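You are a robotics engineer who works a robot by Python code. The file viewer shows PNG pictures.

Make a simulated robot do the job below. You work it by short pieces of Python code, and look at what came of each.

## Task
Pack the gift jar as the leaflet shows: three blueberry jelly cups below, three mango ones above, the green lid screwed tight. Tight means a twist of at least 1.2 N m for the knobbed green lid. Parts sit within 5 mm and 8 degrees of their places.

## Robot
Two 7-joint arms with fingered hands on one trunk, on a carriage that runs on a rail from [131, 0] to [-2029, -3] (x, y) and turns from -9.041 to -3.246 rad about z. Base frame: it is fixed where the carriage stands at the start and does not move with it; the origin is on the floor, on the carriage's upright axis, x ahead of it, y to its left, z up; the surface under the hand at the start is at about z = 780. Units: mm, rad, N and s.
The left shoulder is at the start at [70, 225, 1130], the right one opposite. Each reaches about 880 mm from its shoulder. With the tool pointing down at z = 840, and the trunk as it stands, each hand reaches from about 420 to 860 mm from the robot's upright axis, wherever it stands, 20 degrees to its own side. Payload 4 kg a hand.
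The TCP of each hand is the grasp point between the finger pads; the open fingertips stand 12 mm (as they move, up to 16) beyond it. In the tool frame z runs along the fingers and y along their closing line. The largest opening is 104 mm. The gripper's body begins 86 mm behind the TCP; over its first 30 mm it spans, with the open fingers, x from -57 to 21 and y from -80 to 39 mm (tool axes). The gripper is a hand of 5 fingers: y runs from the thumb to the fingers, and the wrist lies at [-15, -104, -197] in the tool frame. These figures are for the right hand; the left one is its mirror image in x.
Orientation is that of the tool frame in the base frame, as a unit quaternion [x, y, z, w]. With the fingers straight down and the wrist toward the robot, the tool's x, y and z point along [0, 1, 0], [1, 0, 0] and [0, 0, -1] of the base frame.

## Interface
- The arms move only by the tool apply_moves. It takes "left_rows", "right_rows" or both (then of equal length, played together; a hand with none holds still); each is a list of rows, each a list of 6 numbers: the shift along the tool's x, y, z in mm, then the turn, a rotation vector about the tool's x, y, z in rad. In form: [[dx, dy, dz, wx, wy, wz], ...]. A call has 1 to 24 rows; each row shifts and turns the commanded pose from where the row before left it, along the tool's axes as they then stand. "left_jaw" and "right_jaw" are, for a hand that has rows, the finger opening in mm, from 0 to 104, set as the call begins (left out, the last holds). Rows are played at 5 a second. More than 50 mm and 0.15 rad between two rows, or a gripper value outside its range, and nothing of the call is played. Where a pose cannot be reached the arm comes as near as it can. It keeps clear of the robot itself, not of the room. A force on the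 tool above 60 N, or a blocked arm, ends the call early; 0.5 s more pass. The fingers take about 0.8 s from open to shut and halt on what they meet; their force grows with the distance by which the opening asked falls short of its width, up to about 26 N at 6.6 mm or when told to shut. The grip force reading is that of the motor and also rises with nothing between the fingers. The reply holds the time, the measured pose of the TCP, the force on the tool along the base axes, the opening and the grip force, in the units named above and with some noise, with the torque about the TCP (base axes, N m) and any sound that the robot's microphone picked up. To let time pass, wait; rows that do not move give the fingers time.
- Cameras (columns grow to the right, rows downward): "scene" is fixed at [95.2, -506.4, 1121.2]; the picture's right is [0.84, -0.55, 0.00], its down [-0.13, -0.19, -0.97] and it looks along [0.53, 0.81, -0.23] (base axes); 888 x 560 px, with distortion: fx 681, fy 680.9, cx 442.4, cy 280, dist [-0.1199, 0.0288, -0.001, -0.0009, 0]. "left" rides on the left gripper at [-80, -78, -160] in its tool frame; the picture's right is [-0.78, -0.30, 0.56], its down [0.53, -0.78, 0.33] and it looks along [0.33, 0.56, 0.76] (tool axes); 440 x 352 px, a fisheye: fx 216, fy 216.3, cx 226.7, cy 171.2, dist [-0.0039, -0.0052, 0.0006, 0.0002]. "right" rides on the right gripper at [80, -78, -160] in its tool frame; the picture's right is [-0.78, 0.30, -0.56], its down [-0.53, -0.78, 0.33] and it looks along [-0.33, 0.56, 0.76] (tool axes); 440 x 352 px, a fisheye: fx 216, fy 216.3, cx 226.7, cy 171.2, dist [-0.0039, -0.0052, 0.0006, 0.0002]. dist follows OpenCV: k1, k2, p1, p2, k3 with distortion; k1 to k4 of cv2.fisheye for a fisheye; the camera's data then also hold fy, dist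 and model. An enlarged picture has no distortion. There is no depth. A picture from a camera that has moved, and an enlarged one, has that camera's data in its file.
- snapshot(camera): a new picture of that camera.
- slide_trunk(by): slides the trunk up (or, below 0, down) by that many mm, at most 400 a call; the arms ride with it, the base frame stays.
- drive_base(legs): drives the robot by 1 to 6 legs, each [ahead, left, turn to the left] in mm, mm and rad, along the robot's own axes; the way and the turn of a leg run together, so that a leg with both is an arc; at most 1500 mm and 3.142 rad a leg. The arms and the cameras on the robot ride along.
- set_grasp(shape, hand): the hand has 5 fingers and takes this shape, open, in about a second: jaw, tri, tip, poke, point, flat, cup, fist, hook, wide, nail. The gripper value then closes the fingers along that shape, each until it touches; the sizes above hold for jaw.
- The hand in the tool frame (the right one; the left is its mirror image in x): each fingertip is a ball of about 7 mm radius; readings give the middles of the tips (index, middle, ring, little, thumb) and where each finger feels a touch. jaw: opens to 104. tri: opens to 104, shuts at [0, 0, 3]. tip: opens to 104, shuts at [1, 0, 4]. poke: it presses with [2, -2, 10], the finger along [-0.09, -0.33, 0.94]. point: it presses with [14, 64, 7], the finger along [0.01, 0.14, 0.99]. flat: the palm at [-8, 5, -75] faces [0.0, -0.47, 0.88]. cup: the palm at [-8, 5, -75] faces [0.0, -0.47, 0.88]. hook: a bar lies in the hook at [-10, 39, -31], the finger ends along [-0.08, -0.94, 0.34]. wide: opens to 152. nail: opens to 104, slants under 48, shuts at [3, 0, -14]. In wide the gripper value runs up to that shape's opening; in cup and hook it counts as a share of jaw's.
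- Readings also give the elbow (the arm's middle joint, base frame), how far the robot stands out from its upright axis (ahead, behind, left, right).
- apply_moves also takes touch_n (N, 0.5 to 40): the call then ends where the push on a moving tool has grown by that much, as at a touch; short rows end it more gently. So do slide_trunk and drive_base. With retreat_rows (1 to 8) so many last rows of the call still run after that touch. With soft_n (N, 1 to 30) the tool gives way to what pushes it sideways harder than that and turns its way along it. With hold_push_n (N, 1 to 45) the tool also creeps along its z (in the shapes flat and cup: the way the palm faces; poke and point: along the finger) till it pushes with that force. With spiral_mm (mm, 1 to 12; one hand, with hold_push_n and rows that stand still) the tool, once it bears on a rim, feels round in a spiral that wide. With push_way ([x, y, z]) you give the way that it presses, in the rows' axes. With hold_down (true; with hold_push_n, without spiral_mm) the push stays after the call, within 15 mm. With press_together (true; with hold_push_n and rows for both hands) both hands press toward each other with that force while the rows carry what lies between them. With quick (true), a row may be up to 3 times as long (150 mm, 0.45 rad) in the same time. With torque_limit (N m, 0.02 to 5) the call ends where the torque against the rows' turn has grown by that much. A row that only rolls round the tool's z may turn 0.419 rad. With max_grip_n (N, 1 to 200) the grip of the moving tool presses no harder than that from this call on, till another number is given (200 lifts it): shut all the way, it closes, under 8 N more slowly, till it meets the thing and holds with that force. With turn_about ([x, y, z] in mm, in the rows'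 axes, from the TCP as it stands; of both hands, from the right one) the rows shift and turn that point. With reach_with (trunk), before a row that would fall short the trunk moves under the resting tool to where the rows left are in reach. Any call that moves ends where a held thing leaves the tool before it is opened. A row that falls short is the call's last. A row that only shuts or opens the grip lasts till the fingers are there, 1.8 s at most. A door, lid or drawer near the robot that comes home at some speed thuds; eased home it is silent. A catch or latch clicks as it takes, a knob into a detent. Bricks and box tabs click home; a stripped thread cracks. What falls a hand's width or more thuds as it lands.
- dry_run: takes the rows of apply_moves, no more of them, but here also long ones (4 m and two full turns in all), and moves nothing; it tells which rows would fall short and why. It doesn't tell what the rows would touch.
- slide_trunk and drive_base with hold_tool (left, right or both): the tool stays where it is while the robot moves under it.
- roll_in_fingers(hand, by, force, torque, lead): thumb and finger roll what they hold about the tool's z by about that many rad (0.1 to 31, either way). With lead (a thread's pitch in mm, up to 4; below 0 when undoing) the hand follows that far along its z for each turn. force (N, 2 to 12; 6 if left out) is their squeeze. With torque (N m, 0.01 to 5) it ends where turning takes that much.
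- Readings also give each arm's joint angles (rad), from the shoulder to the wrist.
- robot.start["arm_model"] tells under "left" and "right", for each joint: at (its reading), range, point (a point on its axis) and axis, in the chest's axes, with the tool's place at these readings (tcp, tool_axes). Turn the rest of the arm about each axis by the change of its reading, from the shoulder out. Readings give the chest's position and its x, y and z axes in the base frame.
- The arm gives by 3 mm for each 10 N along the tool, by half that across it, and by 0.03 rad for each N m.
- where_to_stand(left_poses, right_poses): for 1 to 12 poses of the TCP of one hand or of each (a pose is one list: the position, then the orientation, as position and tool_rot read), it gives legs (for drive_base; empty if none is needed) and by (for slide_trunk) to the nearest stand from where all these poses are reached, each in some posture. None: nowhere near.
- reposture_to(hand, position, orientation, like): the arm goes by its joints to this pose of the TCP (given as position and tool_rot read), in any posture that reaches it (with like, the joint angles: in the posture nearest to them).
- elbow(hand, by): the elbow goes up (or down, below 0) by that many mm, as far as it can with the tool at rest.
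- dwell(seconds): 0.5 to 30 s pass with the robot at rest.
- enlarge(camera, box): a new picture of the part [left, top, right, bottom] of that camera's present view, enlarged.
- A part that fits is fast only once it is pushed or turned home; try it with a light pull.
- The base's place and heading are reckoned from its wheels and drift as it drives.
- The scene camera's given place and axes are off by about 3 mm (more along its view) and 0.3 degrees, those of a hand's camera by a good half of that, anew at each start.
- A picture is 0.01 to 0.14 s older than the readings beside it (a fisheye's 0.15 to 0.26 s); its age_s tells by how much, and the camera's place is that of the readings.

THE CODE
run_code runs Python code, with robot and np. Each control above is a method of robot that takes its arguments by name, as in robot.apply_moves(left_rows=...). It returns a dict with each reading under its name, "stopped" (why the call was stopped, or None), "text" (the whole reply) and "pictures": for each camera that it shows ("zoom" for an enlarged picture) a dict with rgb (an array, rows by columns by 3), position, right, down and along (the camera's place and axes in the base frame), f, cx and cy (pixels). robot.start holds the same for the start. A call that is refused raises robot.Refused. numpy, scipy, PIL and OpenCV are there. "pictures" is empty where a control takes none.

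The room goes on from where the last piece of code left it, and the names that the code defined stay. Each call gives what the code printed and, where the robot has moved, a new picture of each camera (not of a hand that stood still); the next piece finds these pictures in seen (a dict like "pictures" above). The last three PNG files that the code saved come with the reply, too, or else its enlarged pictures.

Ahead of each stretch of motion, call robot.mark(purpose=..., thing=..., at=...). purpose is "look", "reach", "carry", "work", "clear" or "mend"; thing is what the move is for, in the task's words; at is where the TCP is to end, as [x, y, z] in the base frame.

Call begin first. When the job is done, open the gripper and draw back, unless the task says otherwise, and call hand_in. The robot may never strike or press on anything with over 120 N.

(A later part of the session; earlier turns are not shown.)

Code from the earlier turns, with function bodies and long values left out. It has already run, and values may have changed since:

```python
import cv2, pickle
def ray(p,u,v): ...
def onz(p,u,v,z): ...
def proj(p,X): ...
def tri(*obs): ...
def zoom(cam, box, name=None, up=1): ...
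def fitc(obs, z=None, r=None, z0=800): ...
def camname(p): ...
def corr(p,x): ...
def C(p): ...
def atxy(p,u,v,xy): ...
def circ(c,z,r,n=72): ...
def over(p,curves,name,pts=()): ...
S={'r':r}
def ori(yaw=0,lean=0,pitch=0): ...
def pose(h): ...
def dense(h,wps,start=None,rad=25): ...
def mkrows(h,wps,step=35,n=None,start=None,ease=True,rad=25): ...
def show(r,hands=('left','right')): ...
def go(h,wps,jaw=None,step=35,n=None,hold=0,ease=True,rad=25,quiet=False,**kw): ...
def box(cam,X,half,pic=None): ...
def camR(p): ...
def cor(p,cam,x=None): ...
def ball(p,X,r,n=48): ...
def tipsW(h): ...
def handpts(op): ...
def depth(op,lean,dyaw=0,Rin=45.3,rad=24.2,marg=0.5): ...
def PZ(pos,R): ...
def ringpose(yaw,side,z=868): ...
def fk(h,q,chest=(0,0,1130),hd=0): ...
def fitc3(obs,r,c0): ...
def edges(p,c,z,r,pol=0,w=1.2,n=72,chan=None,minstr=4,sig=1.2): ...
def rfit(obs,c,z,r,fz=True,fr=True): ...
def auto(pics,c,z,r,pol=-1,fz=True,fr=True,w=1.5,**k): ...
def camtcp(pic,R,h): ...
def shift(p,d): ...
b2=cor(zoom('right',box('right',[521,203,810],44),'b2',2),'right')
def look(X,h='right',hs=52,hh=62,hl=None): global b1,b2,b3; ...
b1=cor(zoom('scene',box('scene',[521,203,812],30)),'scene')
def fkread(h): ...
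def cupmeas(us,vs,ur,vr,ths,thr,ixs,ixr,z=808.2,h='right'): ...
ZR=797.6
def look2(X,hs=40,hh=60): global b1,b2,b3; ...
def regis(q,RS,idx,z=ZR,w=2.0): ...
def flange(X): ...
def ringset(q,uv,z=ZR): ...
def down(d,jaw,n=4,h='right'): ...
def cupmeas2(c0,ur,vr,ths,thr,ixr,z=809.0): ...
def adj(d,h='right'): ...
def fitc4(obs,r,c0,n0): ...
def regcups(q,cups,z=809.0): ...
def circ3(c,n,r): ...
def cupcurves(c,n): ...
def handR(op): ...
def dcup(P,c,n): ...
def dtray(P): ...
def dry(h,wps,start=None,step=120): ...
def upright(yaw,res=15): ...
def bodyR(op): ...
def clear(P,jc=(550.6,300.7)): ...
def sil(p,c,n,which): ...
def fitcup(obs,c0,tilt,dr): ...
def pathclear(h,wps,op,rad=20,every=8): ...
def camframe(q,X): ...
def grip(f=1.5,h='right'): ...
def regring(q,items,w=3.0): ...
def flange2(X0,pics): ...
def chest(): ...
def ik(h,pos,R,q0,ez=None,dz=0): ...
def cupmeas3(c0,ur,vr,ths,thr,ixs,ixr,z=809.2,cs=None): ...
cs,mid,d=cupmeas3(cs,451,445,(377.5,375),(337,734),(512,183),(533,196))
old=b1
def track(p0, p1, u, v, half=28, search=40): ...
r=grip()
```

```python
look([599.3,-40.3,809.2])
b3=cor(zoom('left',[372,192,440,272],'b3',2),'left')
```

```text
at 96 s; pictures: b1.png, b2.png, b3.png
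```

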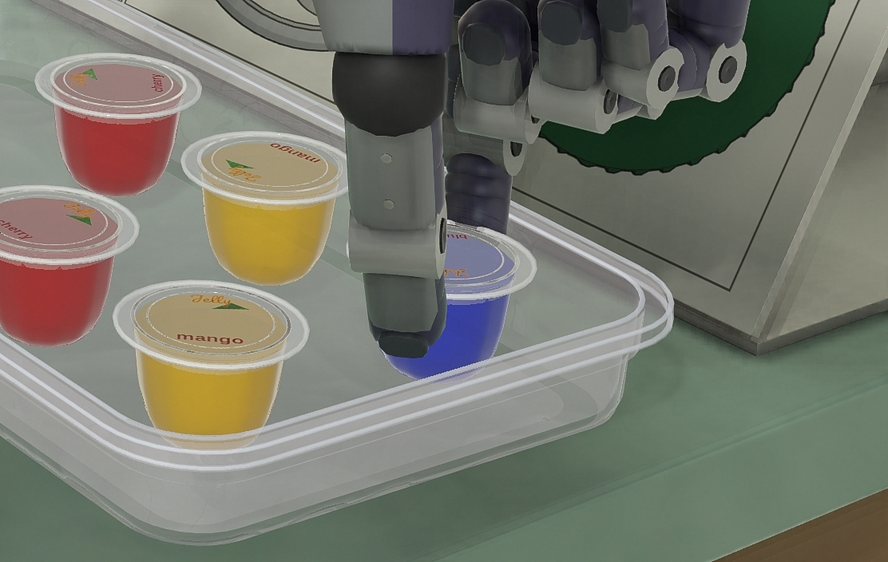

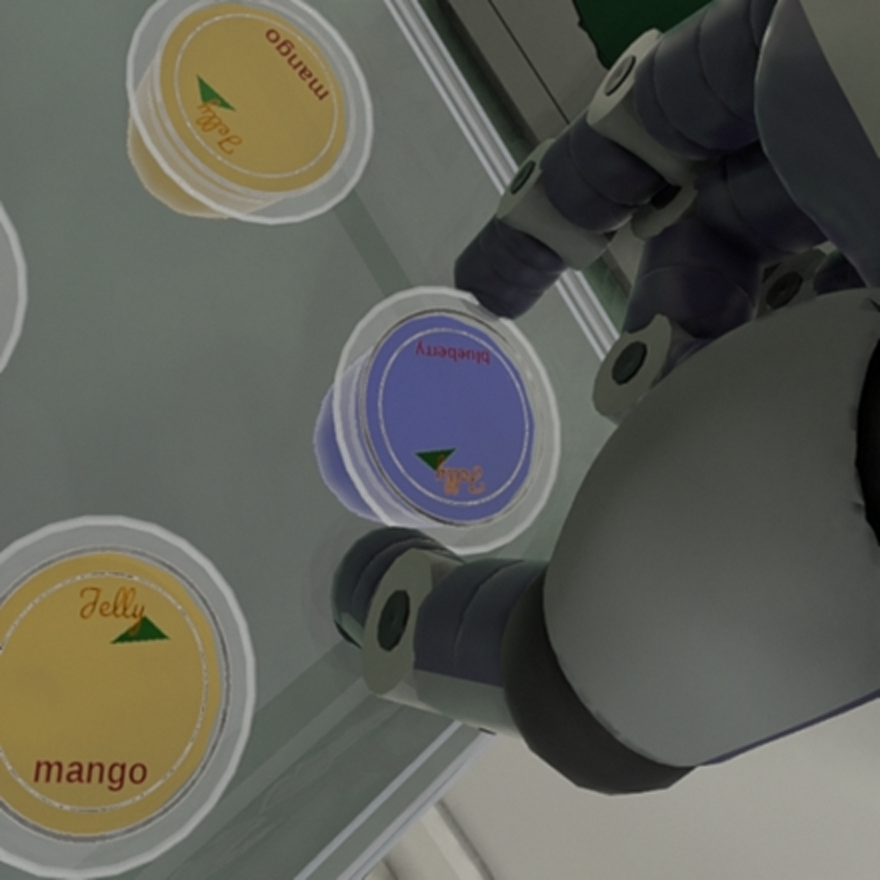

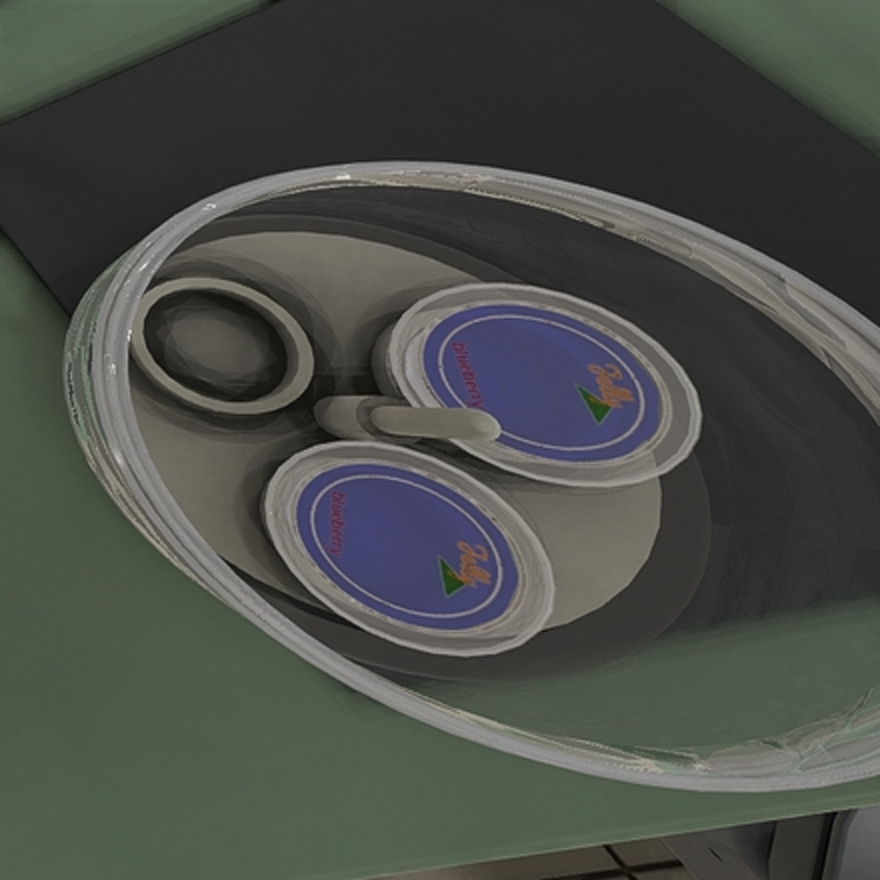

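```python
p,R=pose('right')
T=np.array([572.5,310.5,882.])
wps=[([p[0],p[1],850],ori(28,0,-1.5)),([585,40,895],ori(38,0,-1.5)),([572,220,915],ori(70,0,-1.5)),([T[0],T[1],914],ori(83,0,-1.5)),(T,ori(83,0,-1.5))]
dry('right',wps); print(pathclear('right',wps,36))
print(len(mkrows('right',wps,step=28)))
```

```text
6 rows: every row is in reach
right 
{'jar': (8.0, 0.99), 'table': (18.1, 0.0), 'tray': (0.0, 0.0), 'leaflet': (43.0, 0.0)}
17
at 96 s; pictures: scene
```

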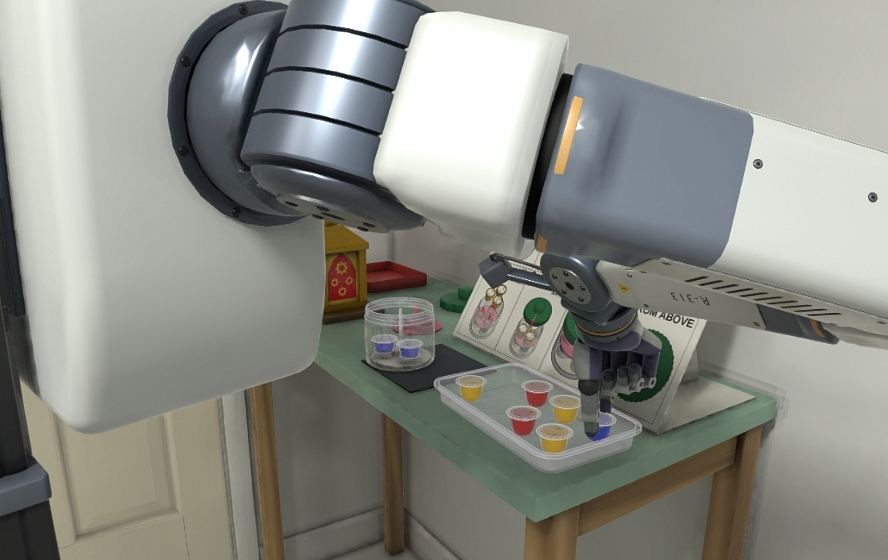

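```python
robot.mark(purpose='carry',thing='third blueberry jelly cup',at=[572.5,310.5,877])
rows=[[0,0,-2,0,0,0],[0,0,-5,0,0,0]]
p,R=pose('right')
p1=p+R.apply([0,0,-7])
rows+=mkrows('right',wps,step=28,start=(p1,R))+[[0.]*6]*3
print(len(rows))
r=robot.apply_moves(right_rows=rows); S['r']=r; show(r,('right',))
look([560,305,850],hs=52,hh=70)
b3=cor(zoom('left',[372,192,440,272],'b3',2),'left')
```

```text
22
t 100.9 stopped None
right [570.6, 311.4, 880.5] [0.062, 0.998, 0.012, 0.004] F [-0.9, 0.0, 0.0] M [0.01, 0.01, -0.03] gap 35.9 grip 1.3
   tips [0.3, 25.9, 4.4] [-0.2, -24.2, 2.9] q [1.393, 0.049, -1.496, 1.45, -1.901, 0.956, -2.918] elbow [567.0, -118.1, 1064.5]
   left_mean force [0.14, 0.31, 0.03]
   right_mean force [-0.08, -0.22, -0.16]
   right_touch [[-0.6, 19.9, 3.6], None, None, None, [0.8, -17.9, 2.2]]
   right joints allow a turn about the tool's z of [1.745, 0.0]
at 101 s; pictures: scene, right, b1.png, b2.png, b3.png
```

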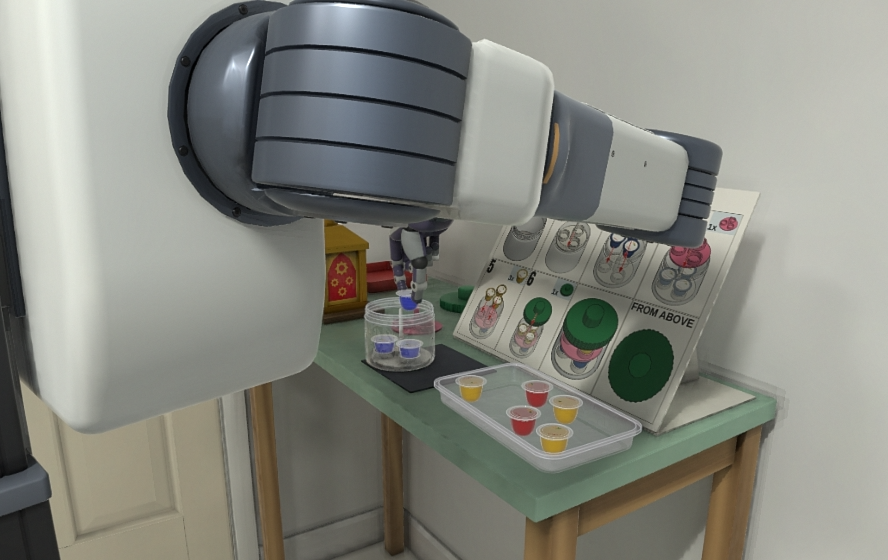

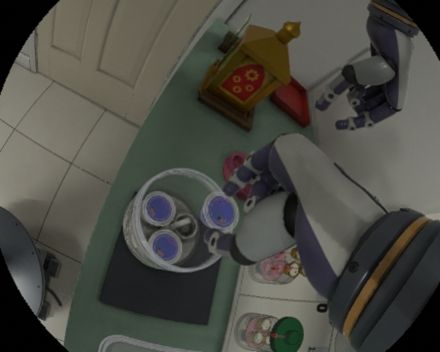

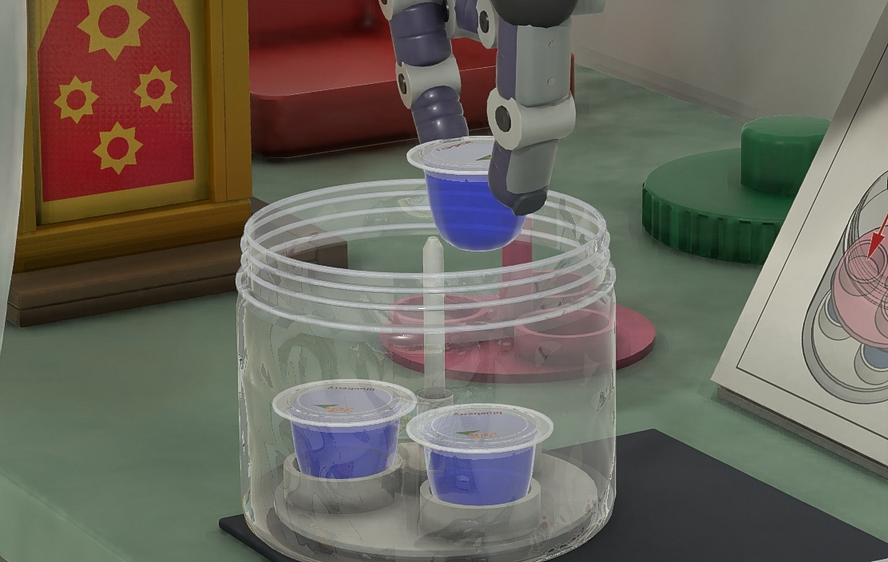

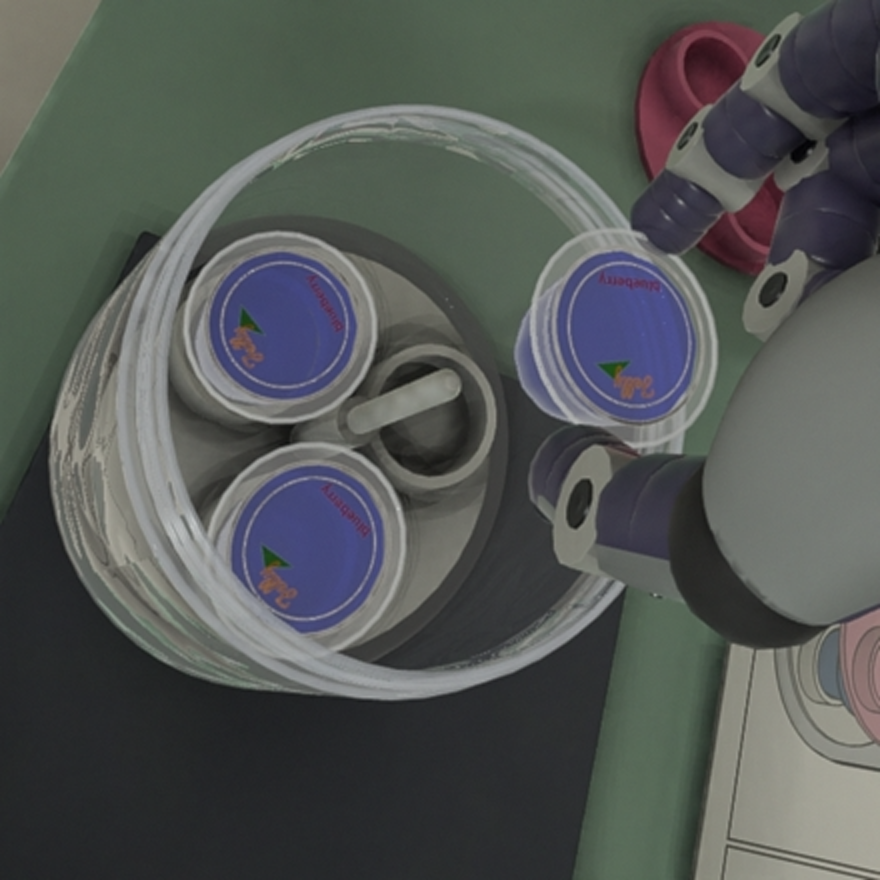

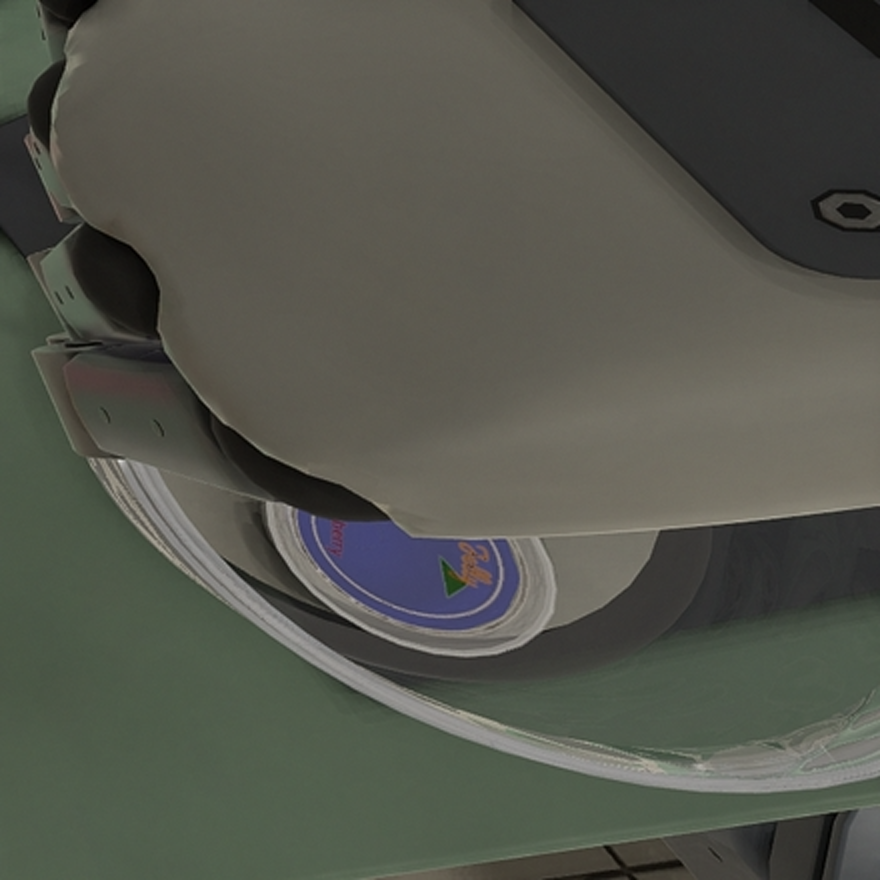

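```python
c1=auto([b1],onz(b1,479,428,814.1),814.1,19.45,fz=False,fr=False,w=1.5); c2=auto([b1],onz(b1,345,400,814.1),814.1,19.45,fz=False,fr=False,w=1.5)
print(c1,c2)
h1=auto([b2],onz(b2,305,548,814.1),814.1,19.3,fz=False,fr=True,w=1.5); h2=auto([b2],onz(b2,280,326,814.1),814.1,19.3,fz=False,fr=True,w=1.5)
print(h1,h2)
d=((c1[0][:2]-h1[0][:2])+(c2[0][:2]-h2[0][:2]))/2; print('shift',d, c1[0][:2]-h1[0][:2], c2[0][:2]-h2[0][:2])
B2=shift(b2,d)
pin,e=tri((b1,433,236),(B2,453,380)); print('pin',pin,e)
r3=ringset(B2,[(430,415)]); print('ring3',r3)
X0,e=tri((b1,470,153),(B2,624,335)); print(X0,e)
f=flange2(X0,[b1,B2])
rim=auto([b1,B2],[551,301],862.5,47.7,w=2); print('rim',rim)
over(B2,[circ(f,f[2],19.35),circ(r3[0],ZR,15.9),circ(rim[0],rim[0][2],rim[0][3]),circ(rim[0],rim[0][2],45.3)],'o2',[pin])
over(b1,[circ(f,f[2],19.35),circ(r3[0],ZR,15.9),circ(rim[0],rim[0][2],rim[0][3])],'o1',[pin])
```

```text
(array([551.52, 275.61, 814.1 ,  19.45]), 0.15, 74) (array([532.07, 313.13, 814.1 ,  19.45]), 0.19, 74)
(array([547.86, 276.36, 814.1 ,  19.19]), 0.05, 71) (array([528.48, 314.08, 814.1 ,  19.25]), 0.04, 74)
shift [ 3.63 -0.85] [ 3.66 -0.75] [ 3.6  -0.95]
pin [552.08 299.9  859.81] [0.12, 0.12]
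ring3 [[573.82 311.68 797.6   15.9 ]]
[572.11 312.63 877.08] [0.91, 0.91]
flange [574.28 313.26 876.22  19.35] (array([574.43, 313.47, 875.8 ]), array([-0.53, -0.72]), 0.29)
rim (array([550.89, 301.33, 862.36,  47.63]), 0.17, 119)
at 101 s; pictures: o2.png, o1.png
```

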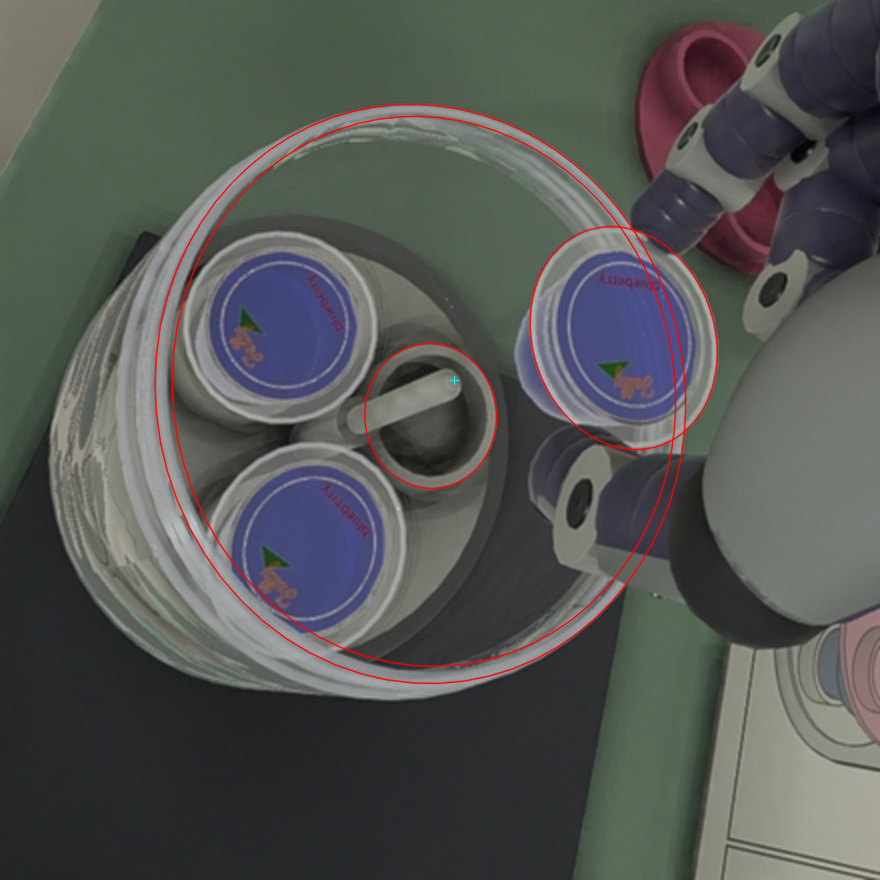

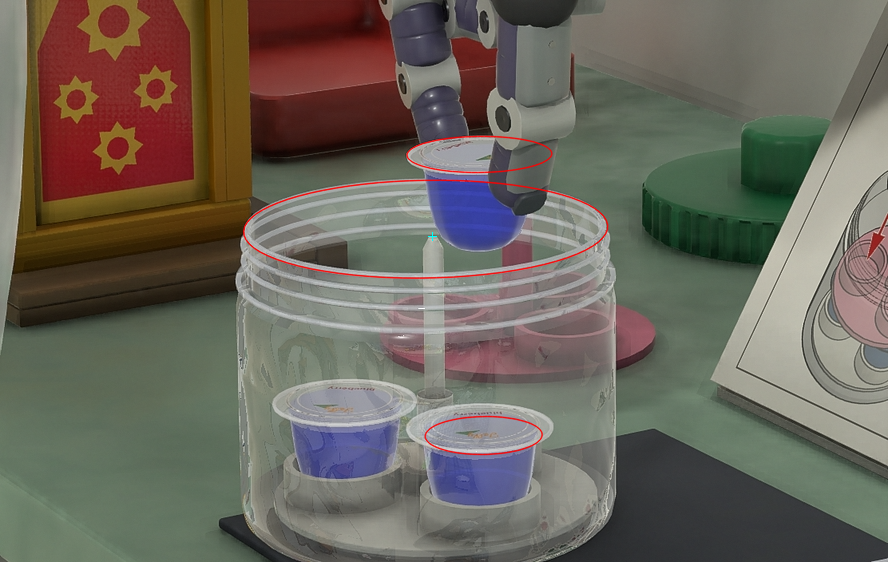

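```python
p,R=pose('right')
d=np.array([573.0,311.3,873.3])-np.array([574.35,313.35,876.1])
r=adj(R.inv().apply(d))
def jarmeas(X0,rings=None):
    global B2
    look([560,305,850],hs=52,hh=70)
    B2=regring(b2,[((551.52,275.61),814.1,19.25),((532.07,313.13),814.1,19.25)],w=5)
    f=flange2(X0,[b1,B2]); return f
f=jarmeas(np.array([573,311.3,873.3]))
over(B2,[circ(f,f[2],19.35),circ(r3[0],ZR,15.9),circ(rim[0],rim[0][2],rim[0][3]),circ(rim[0],rim[0][2],45.3)],'b2',[pin])
```

```text
t 101.6 stopped None
right [570.8, 310.3, 878.8] [0.062, 0.998, 0.012, 0.004] F [0.3, 0.0, 0.0] M [0.03, -0.03, 0.01] gap 35.9 grip 1.1
   tips [0.3, 25.9, 4.4] [-0.2, -24.2, 2.9] q [1.389, 0.056, -1.497, 1.459, -1.906, 0.955, -2.913] elbow [569.2, -120.5, 1064.3]
   left_mean force [-0.16, 0.15, -0.01]
   right_mean force [-0.26, 0.13, -0.26]
   right_touch [[-1.1, 20.3, 4.0], None, None, None, [0.9, -17.6, 2.7]]
   right joints allow a turn about the tool's z of [1.745, 0.0]
  reg [ 2.78 -1.92] 0.05 64
  reg [ 2.74 -2.13] 0.04 74
flange [573.18 311.59 874.12  19.35] (array([573.27, 311.75, 873.84]), array([-0.54, -0.58]), 0.26)
at 102 s; pictures: scene, b1.png, b2.png
```

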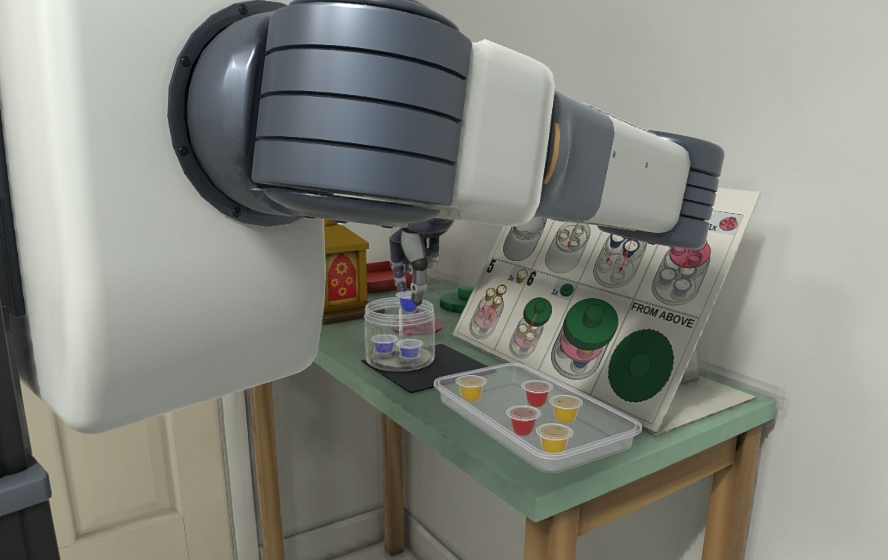

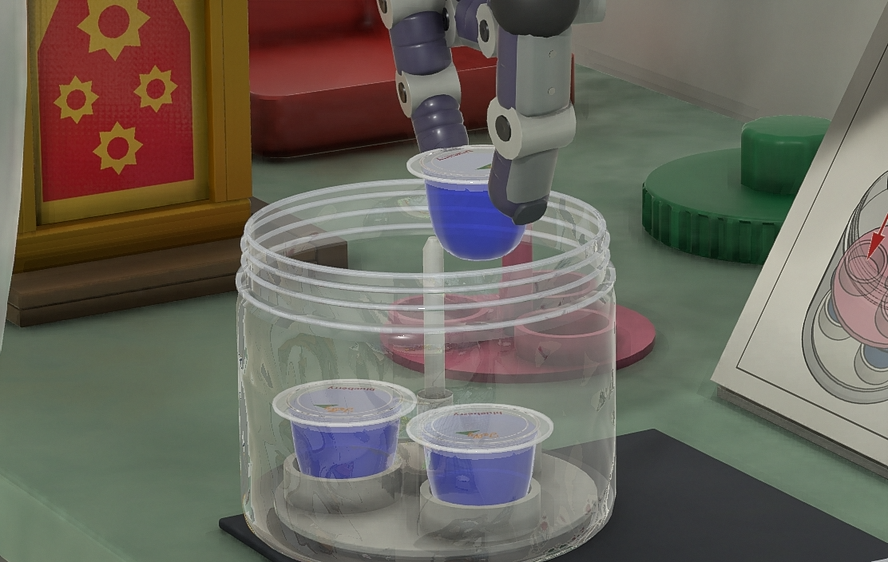

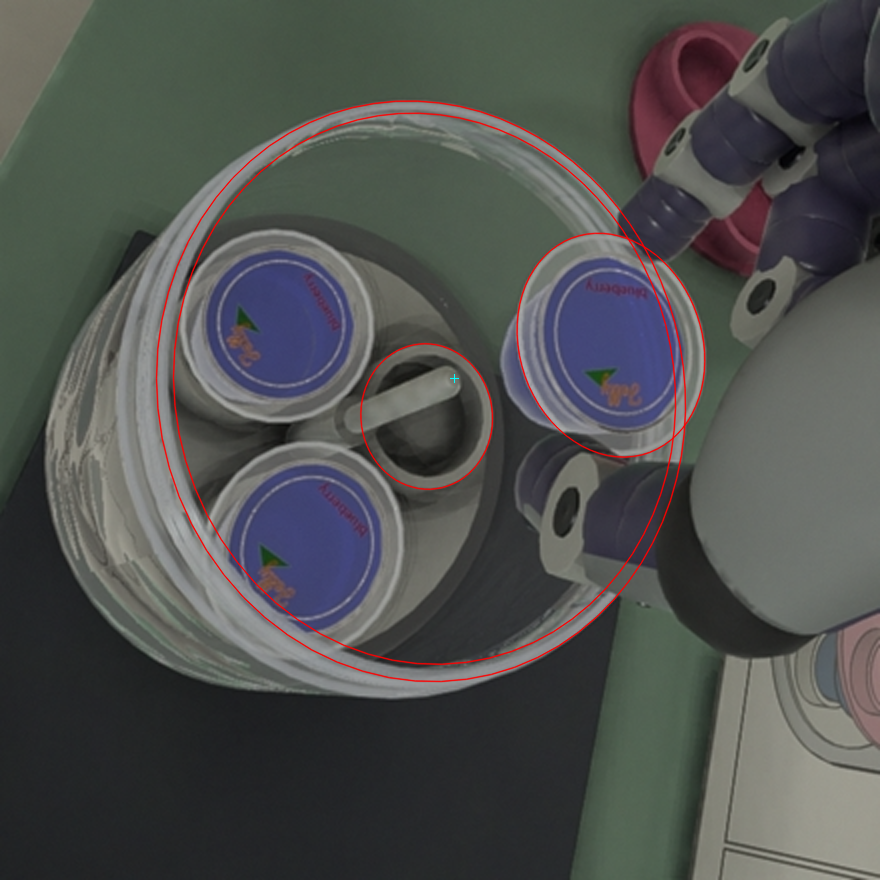

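```python
robot.mark(purpose='clear',thing='third blueberry jelly cup',at=[571,310,879])
r=robot.apply_moves(right_rows=[[0]*6]*4,right_jaw=41); S['r']=r; show(r,('right',))
look([560,305,840],hs=52,hh=70)
```

```text
t 103.0 stopped None
right [570.6, 310.4, 878.9] [0.062, 0.998, 0.012, 0.004] F [-0.3, 0.4, -0.5] M [0.0, 0.0, -0.01] gap 40.7 grip 0.2
   tips [0.5, 27.5, 3.9] [0.3, -29.0, 3.2] q [1.389, 0.054, -1.497, 1.459, -1.906, 0.955, -2.913] elbow [568.1, -121.1, 1065.2]
   left_mean force [-0.03, 0.08, 0.08]
   right_mean force [0.01, 0.03, -0.02]
   right joints allow a turn about the tool's z of [1.745, 0.0]
at 103 s; pictures: scene, right, b1.png, b2.png
```

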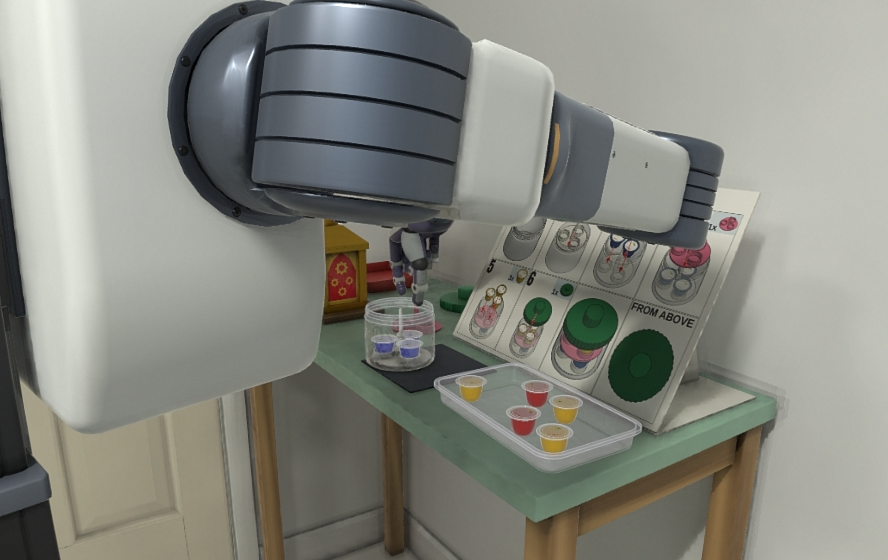

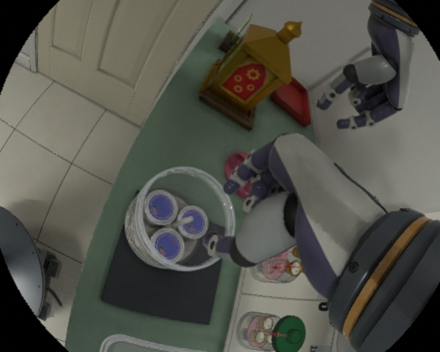

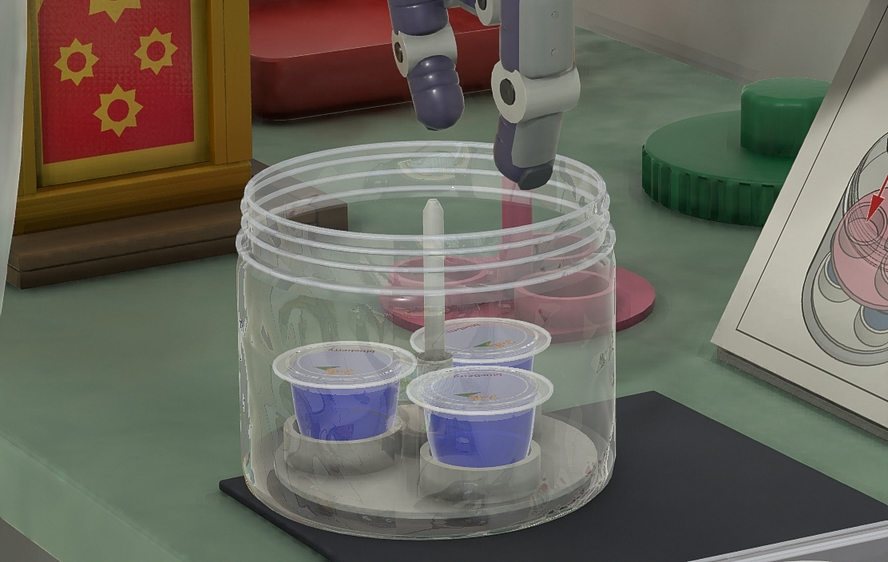

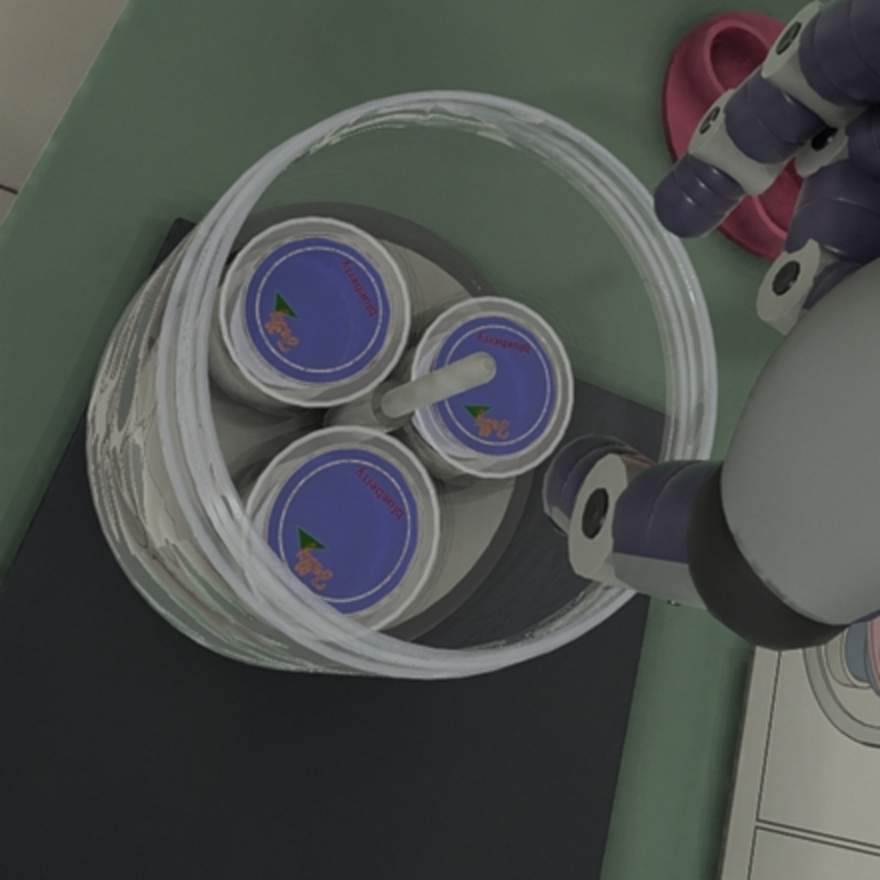

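```python
c1=auto([b1],onz(b1,481,391,814.1),814.1,19.45,fz=False,fr=False,w=1.5); c2=auto([b1],onz(b1,345,363,814.1),814.1,19.45,fz=False,fr=False,w=1.5)
print(c1,c2)
B2=regring(b2,[(c1[0][:2],814.1,19.25),(c2[0][:2],814.1,19.25)],w=5)
c3=flange2(np.array([573.8,311.7,814.1]),[b1,B2])
pin,e=tri((b1,433,199),(B2,487,364)); print('pin',pin,e)
for c in (c1[0],c2[0],c3): d=c[:2]-pin[:2]; print(np.hypot(*d),np.degrees(np.arctan2(d[1],d[0])))
pk=zoom('left',box('left',[657,432,800],45),'b3',2); pk=cor(pk,'left')
wl=[([656.8,436,880],ori(2,0,0)),([656.8,431.7,850],ori(2,0,0)),([656.8,431.7,821],ori(2,0,0))]
p,R=pose('right')
wr=[([p[0],p[1]-3,905],ori(82,0,-1.5)),([556,200,905],ori(60,0,-1.5)),([549.6,124.6,870],ori(45,0,-1.5))]
dry('left',wl); dry('right',wr); print(pathclear('left',wl,28),pathclear('right',wr,45))
print(len(mkrows('left',wl,25)),len(mkrows('right',wr,30)))
```

```text
(array([551.45, 275.52, 814.1 ,  19.45]), 0.15, 74) (array([532.06, 313.15, 814.1 ,  19.45]), 0.18, 74)
  reg [ 2.68 -2.  ] 0.05 65
  reg [ 2.75 -2.1 ] 0.04 74
flange [573.27 311.98 813.99  19.35] (array([573.24, 311.96, 813.96]), array([-0.16, -0.61]), 0.18)
pin [551.93 299.68 859.62] [0.14, 0.14]
24.159424636160377 -91.13400488960099
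24.004755751489043 145.84518017595167
24.63706004866398 29.973043553718643
3 rows: every row is in reach
left 
3 rows: every row is in reach
right 
{'jar': (71.7, 0.96), 'table': (31.1, 0.96), 'tray': (235.2, 0.96), 'leaflet': (99.0, 0.0)} {'jar': (2.8, 0.0), 'table': (75.3, 1.0), 'tray': (46.8, 1.0), 'leaflet': (99.0, 0.0)}
7 9
at 103 s; pictures: scene, b3.png
```

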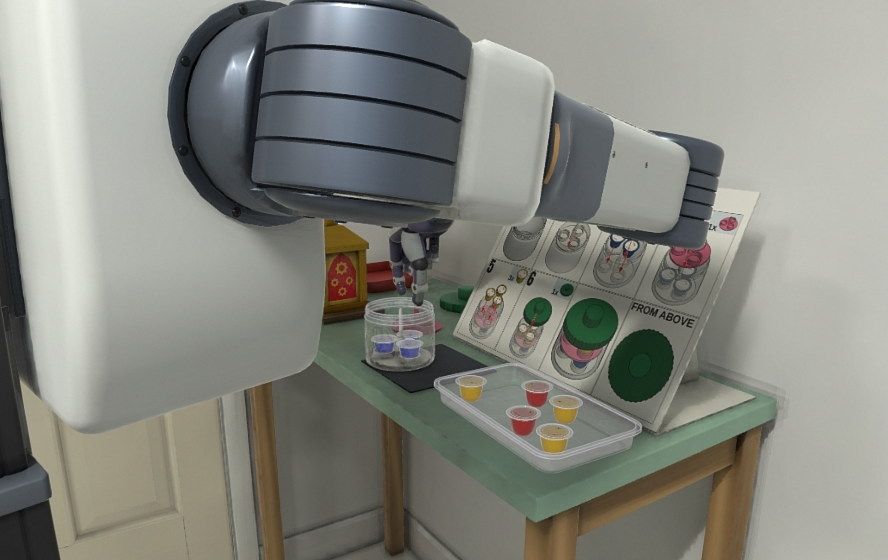

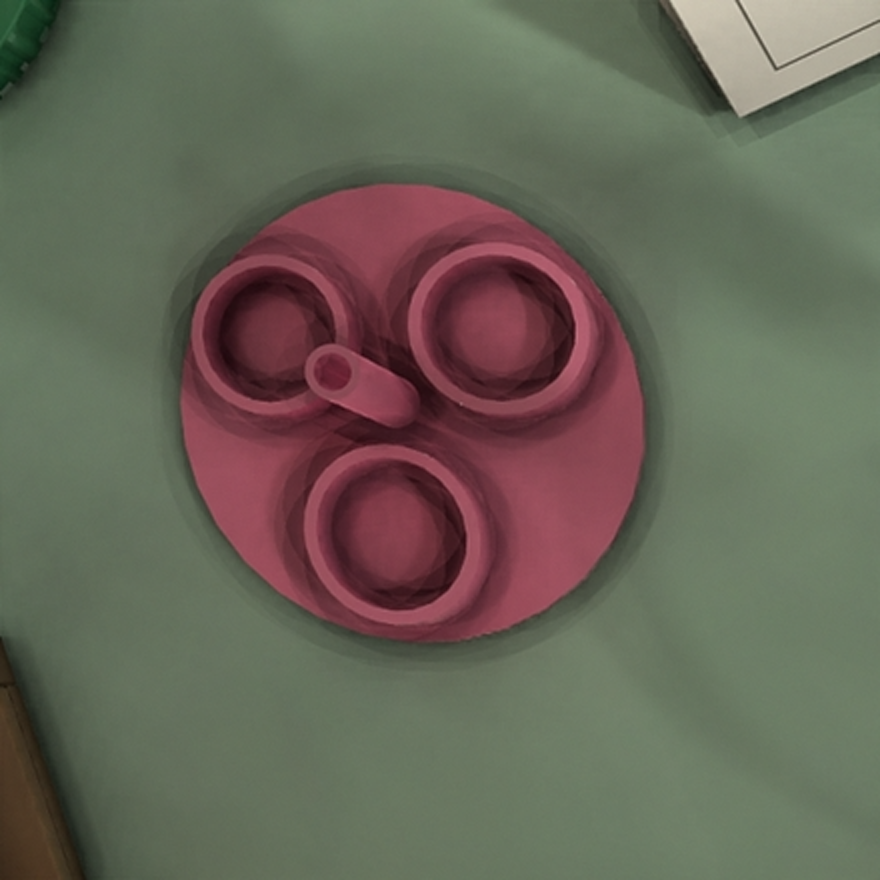

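```python
robot.mark(purpose='reach',thing='pink carrier',at=[656.8,431.7,821])
rr=mkrows('right',wr,n=10); rl=mkrows('left',wl,n=8)
Z=[[0.]*6]
rr=rr+Z*5; rl=Z*4+rl+Z*3
r=robot.apply_moves(left_rows=rl,right_rows=rr,right_jaw=45); S['r']=r; show(r,('left','right'))
look([656.8,431.7,812],h='left',hs=30,hh=45)
b3=cor(zoom('right',box('right',[656.8,431.7,812],30),'b3',2),'right')
```

```text
t 106.1 stopped None
left [657.4, 432.1, 820.0] [0.694, 0.72, 0.003, 0.0] F [0.4, -1.1, -0.2] M [0.02, -0.02, -0.02] gap 28.4 grip 0.1
   tips [0.3, 21.9, 4.2] [0.0, -21.5, 2.9] q [0.581, 0.672, -0.396, 1.658, 0.716, -1.304, 0.182] elbow [247.5, 474.9, 917.5]
right [549.6, 124.3, 869.6] [0.382, 0.924, 0.012, 0.004] F [1.0, -0.2, -0.2] M [0.03, 0.03, 0.02] gap 44.4 grip 0.1
   tips [0.6, 29.9, 3.9] [-0.7, -30.9, 2.7] q [1.333, 0.503, -1.559, 2.173, -2.414, 1.321, -1.955] elbow [571.2, -272.8, 1060.0]
   left_mean force [0.03, -0.25, 0.2]
   right_mean force [-0.25, 0.01, 0.0]
   left joints allow a turn about the tool's z of [2.269, -3.142]
   right joints allow a turn about the tool's z of [5.236, -0.698]
at 106 s; pictures: scene, right, left, b1.png, b2.png, b3.png
```

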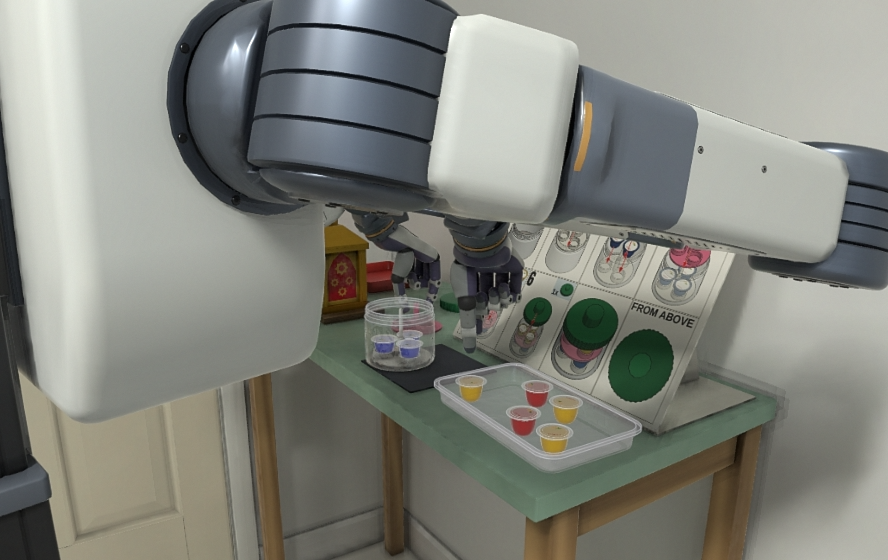

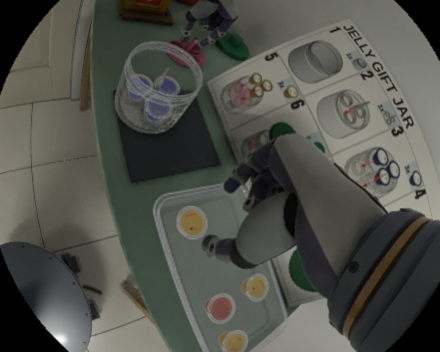

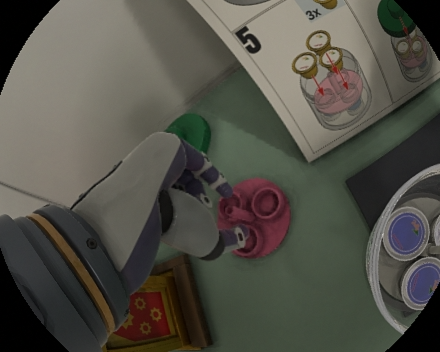

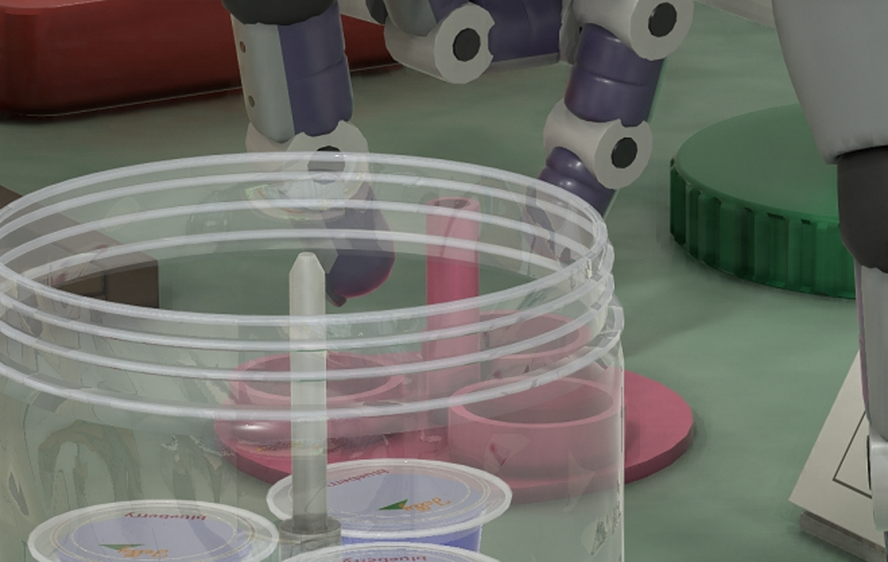

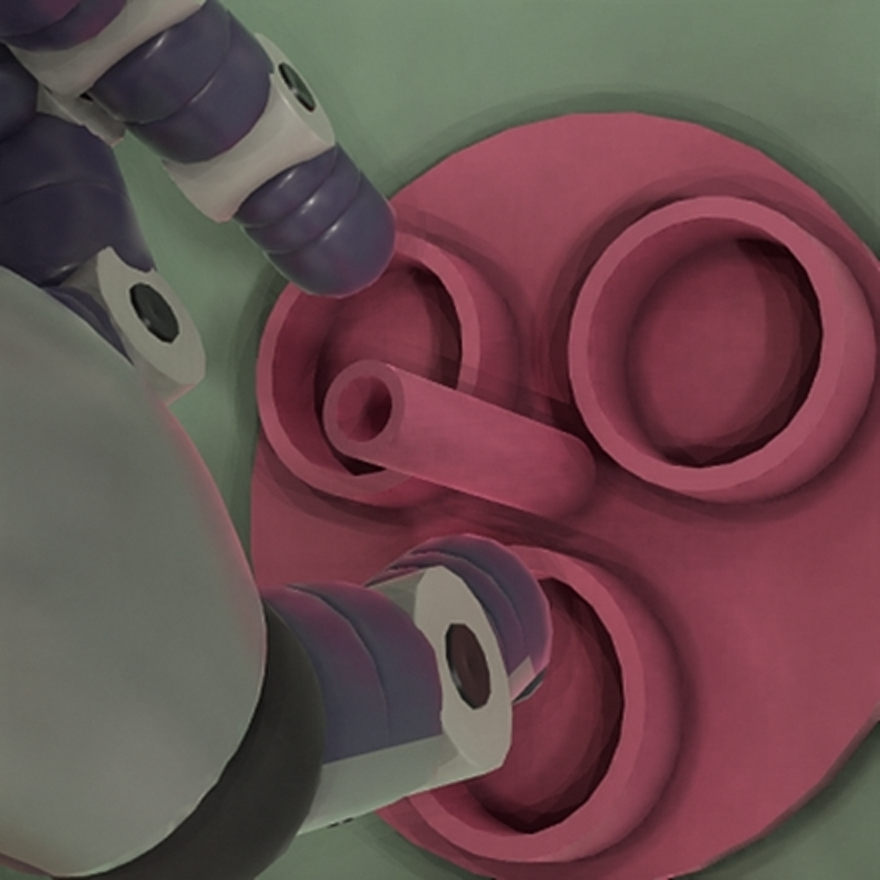

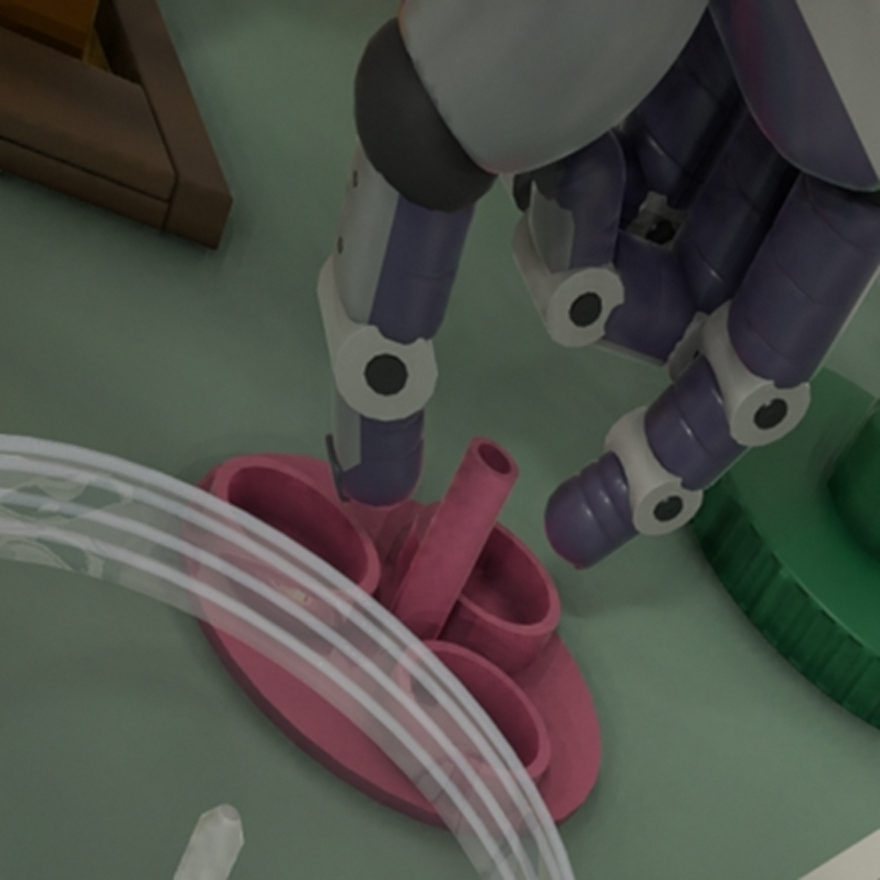

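```python
tt,e=tri((b1,453,203),(b2,363,408),(b3,494,458)); print('tube',tt,e)
tt=onz(b1,453,203,821.6) if False else tt
def regpt(p,u,v,X):
    o,d=ray(p,u,v); w=X-o; return shift(p,w-d*(w@d))
Q1,Q2,Q3=regpt(b1,453,203,tt),regpt(b2,363,408,tt),regpt(b3,494,458,tt)
th,e1=tri((Q1,355,262),(Q2,482,605),(Q3,384,470)); ix,e2=tri((Q2,337,240),(Q3,583,525))
p,R=pose('left'); mid=(th+ix)/2
print(th,e1,ix,e2,'mid',mid,'mid-tcp',R.inv().apply(mid-p),'tube-mid',R.inv().apply(tt-mid))
for q,n in((Q1,'o1'),(Q2,'o2'),(Q3,'o3')): over(q,[ball(q,th,7),ball(q,ix,7),np.array([tt,tt-[0,0,38]]),np.array([th,ix])],n,[tt,mid])
```

```text
tube [656.33 432.93 821.65] [1.4, 0.44, 1.4]
[635.74 430.76 814.64] [0.88, 0.22, 0.68] [678.98 433.43 814.67] [0.74, 0.74] mid [657.36 432.09 814.65] mid-tcp [-0.03 -0.07  5.35] tube-mid [ 0.91 -0.97 -7.  ]
at 106 s; pictures: o1.png, o2.png, o3.png
```

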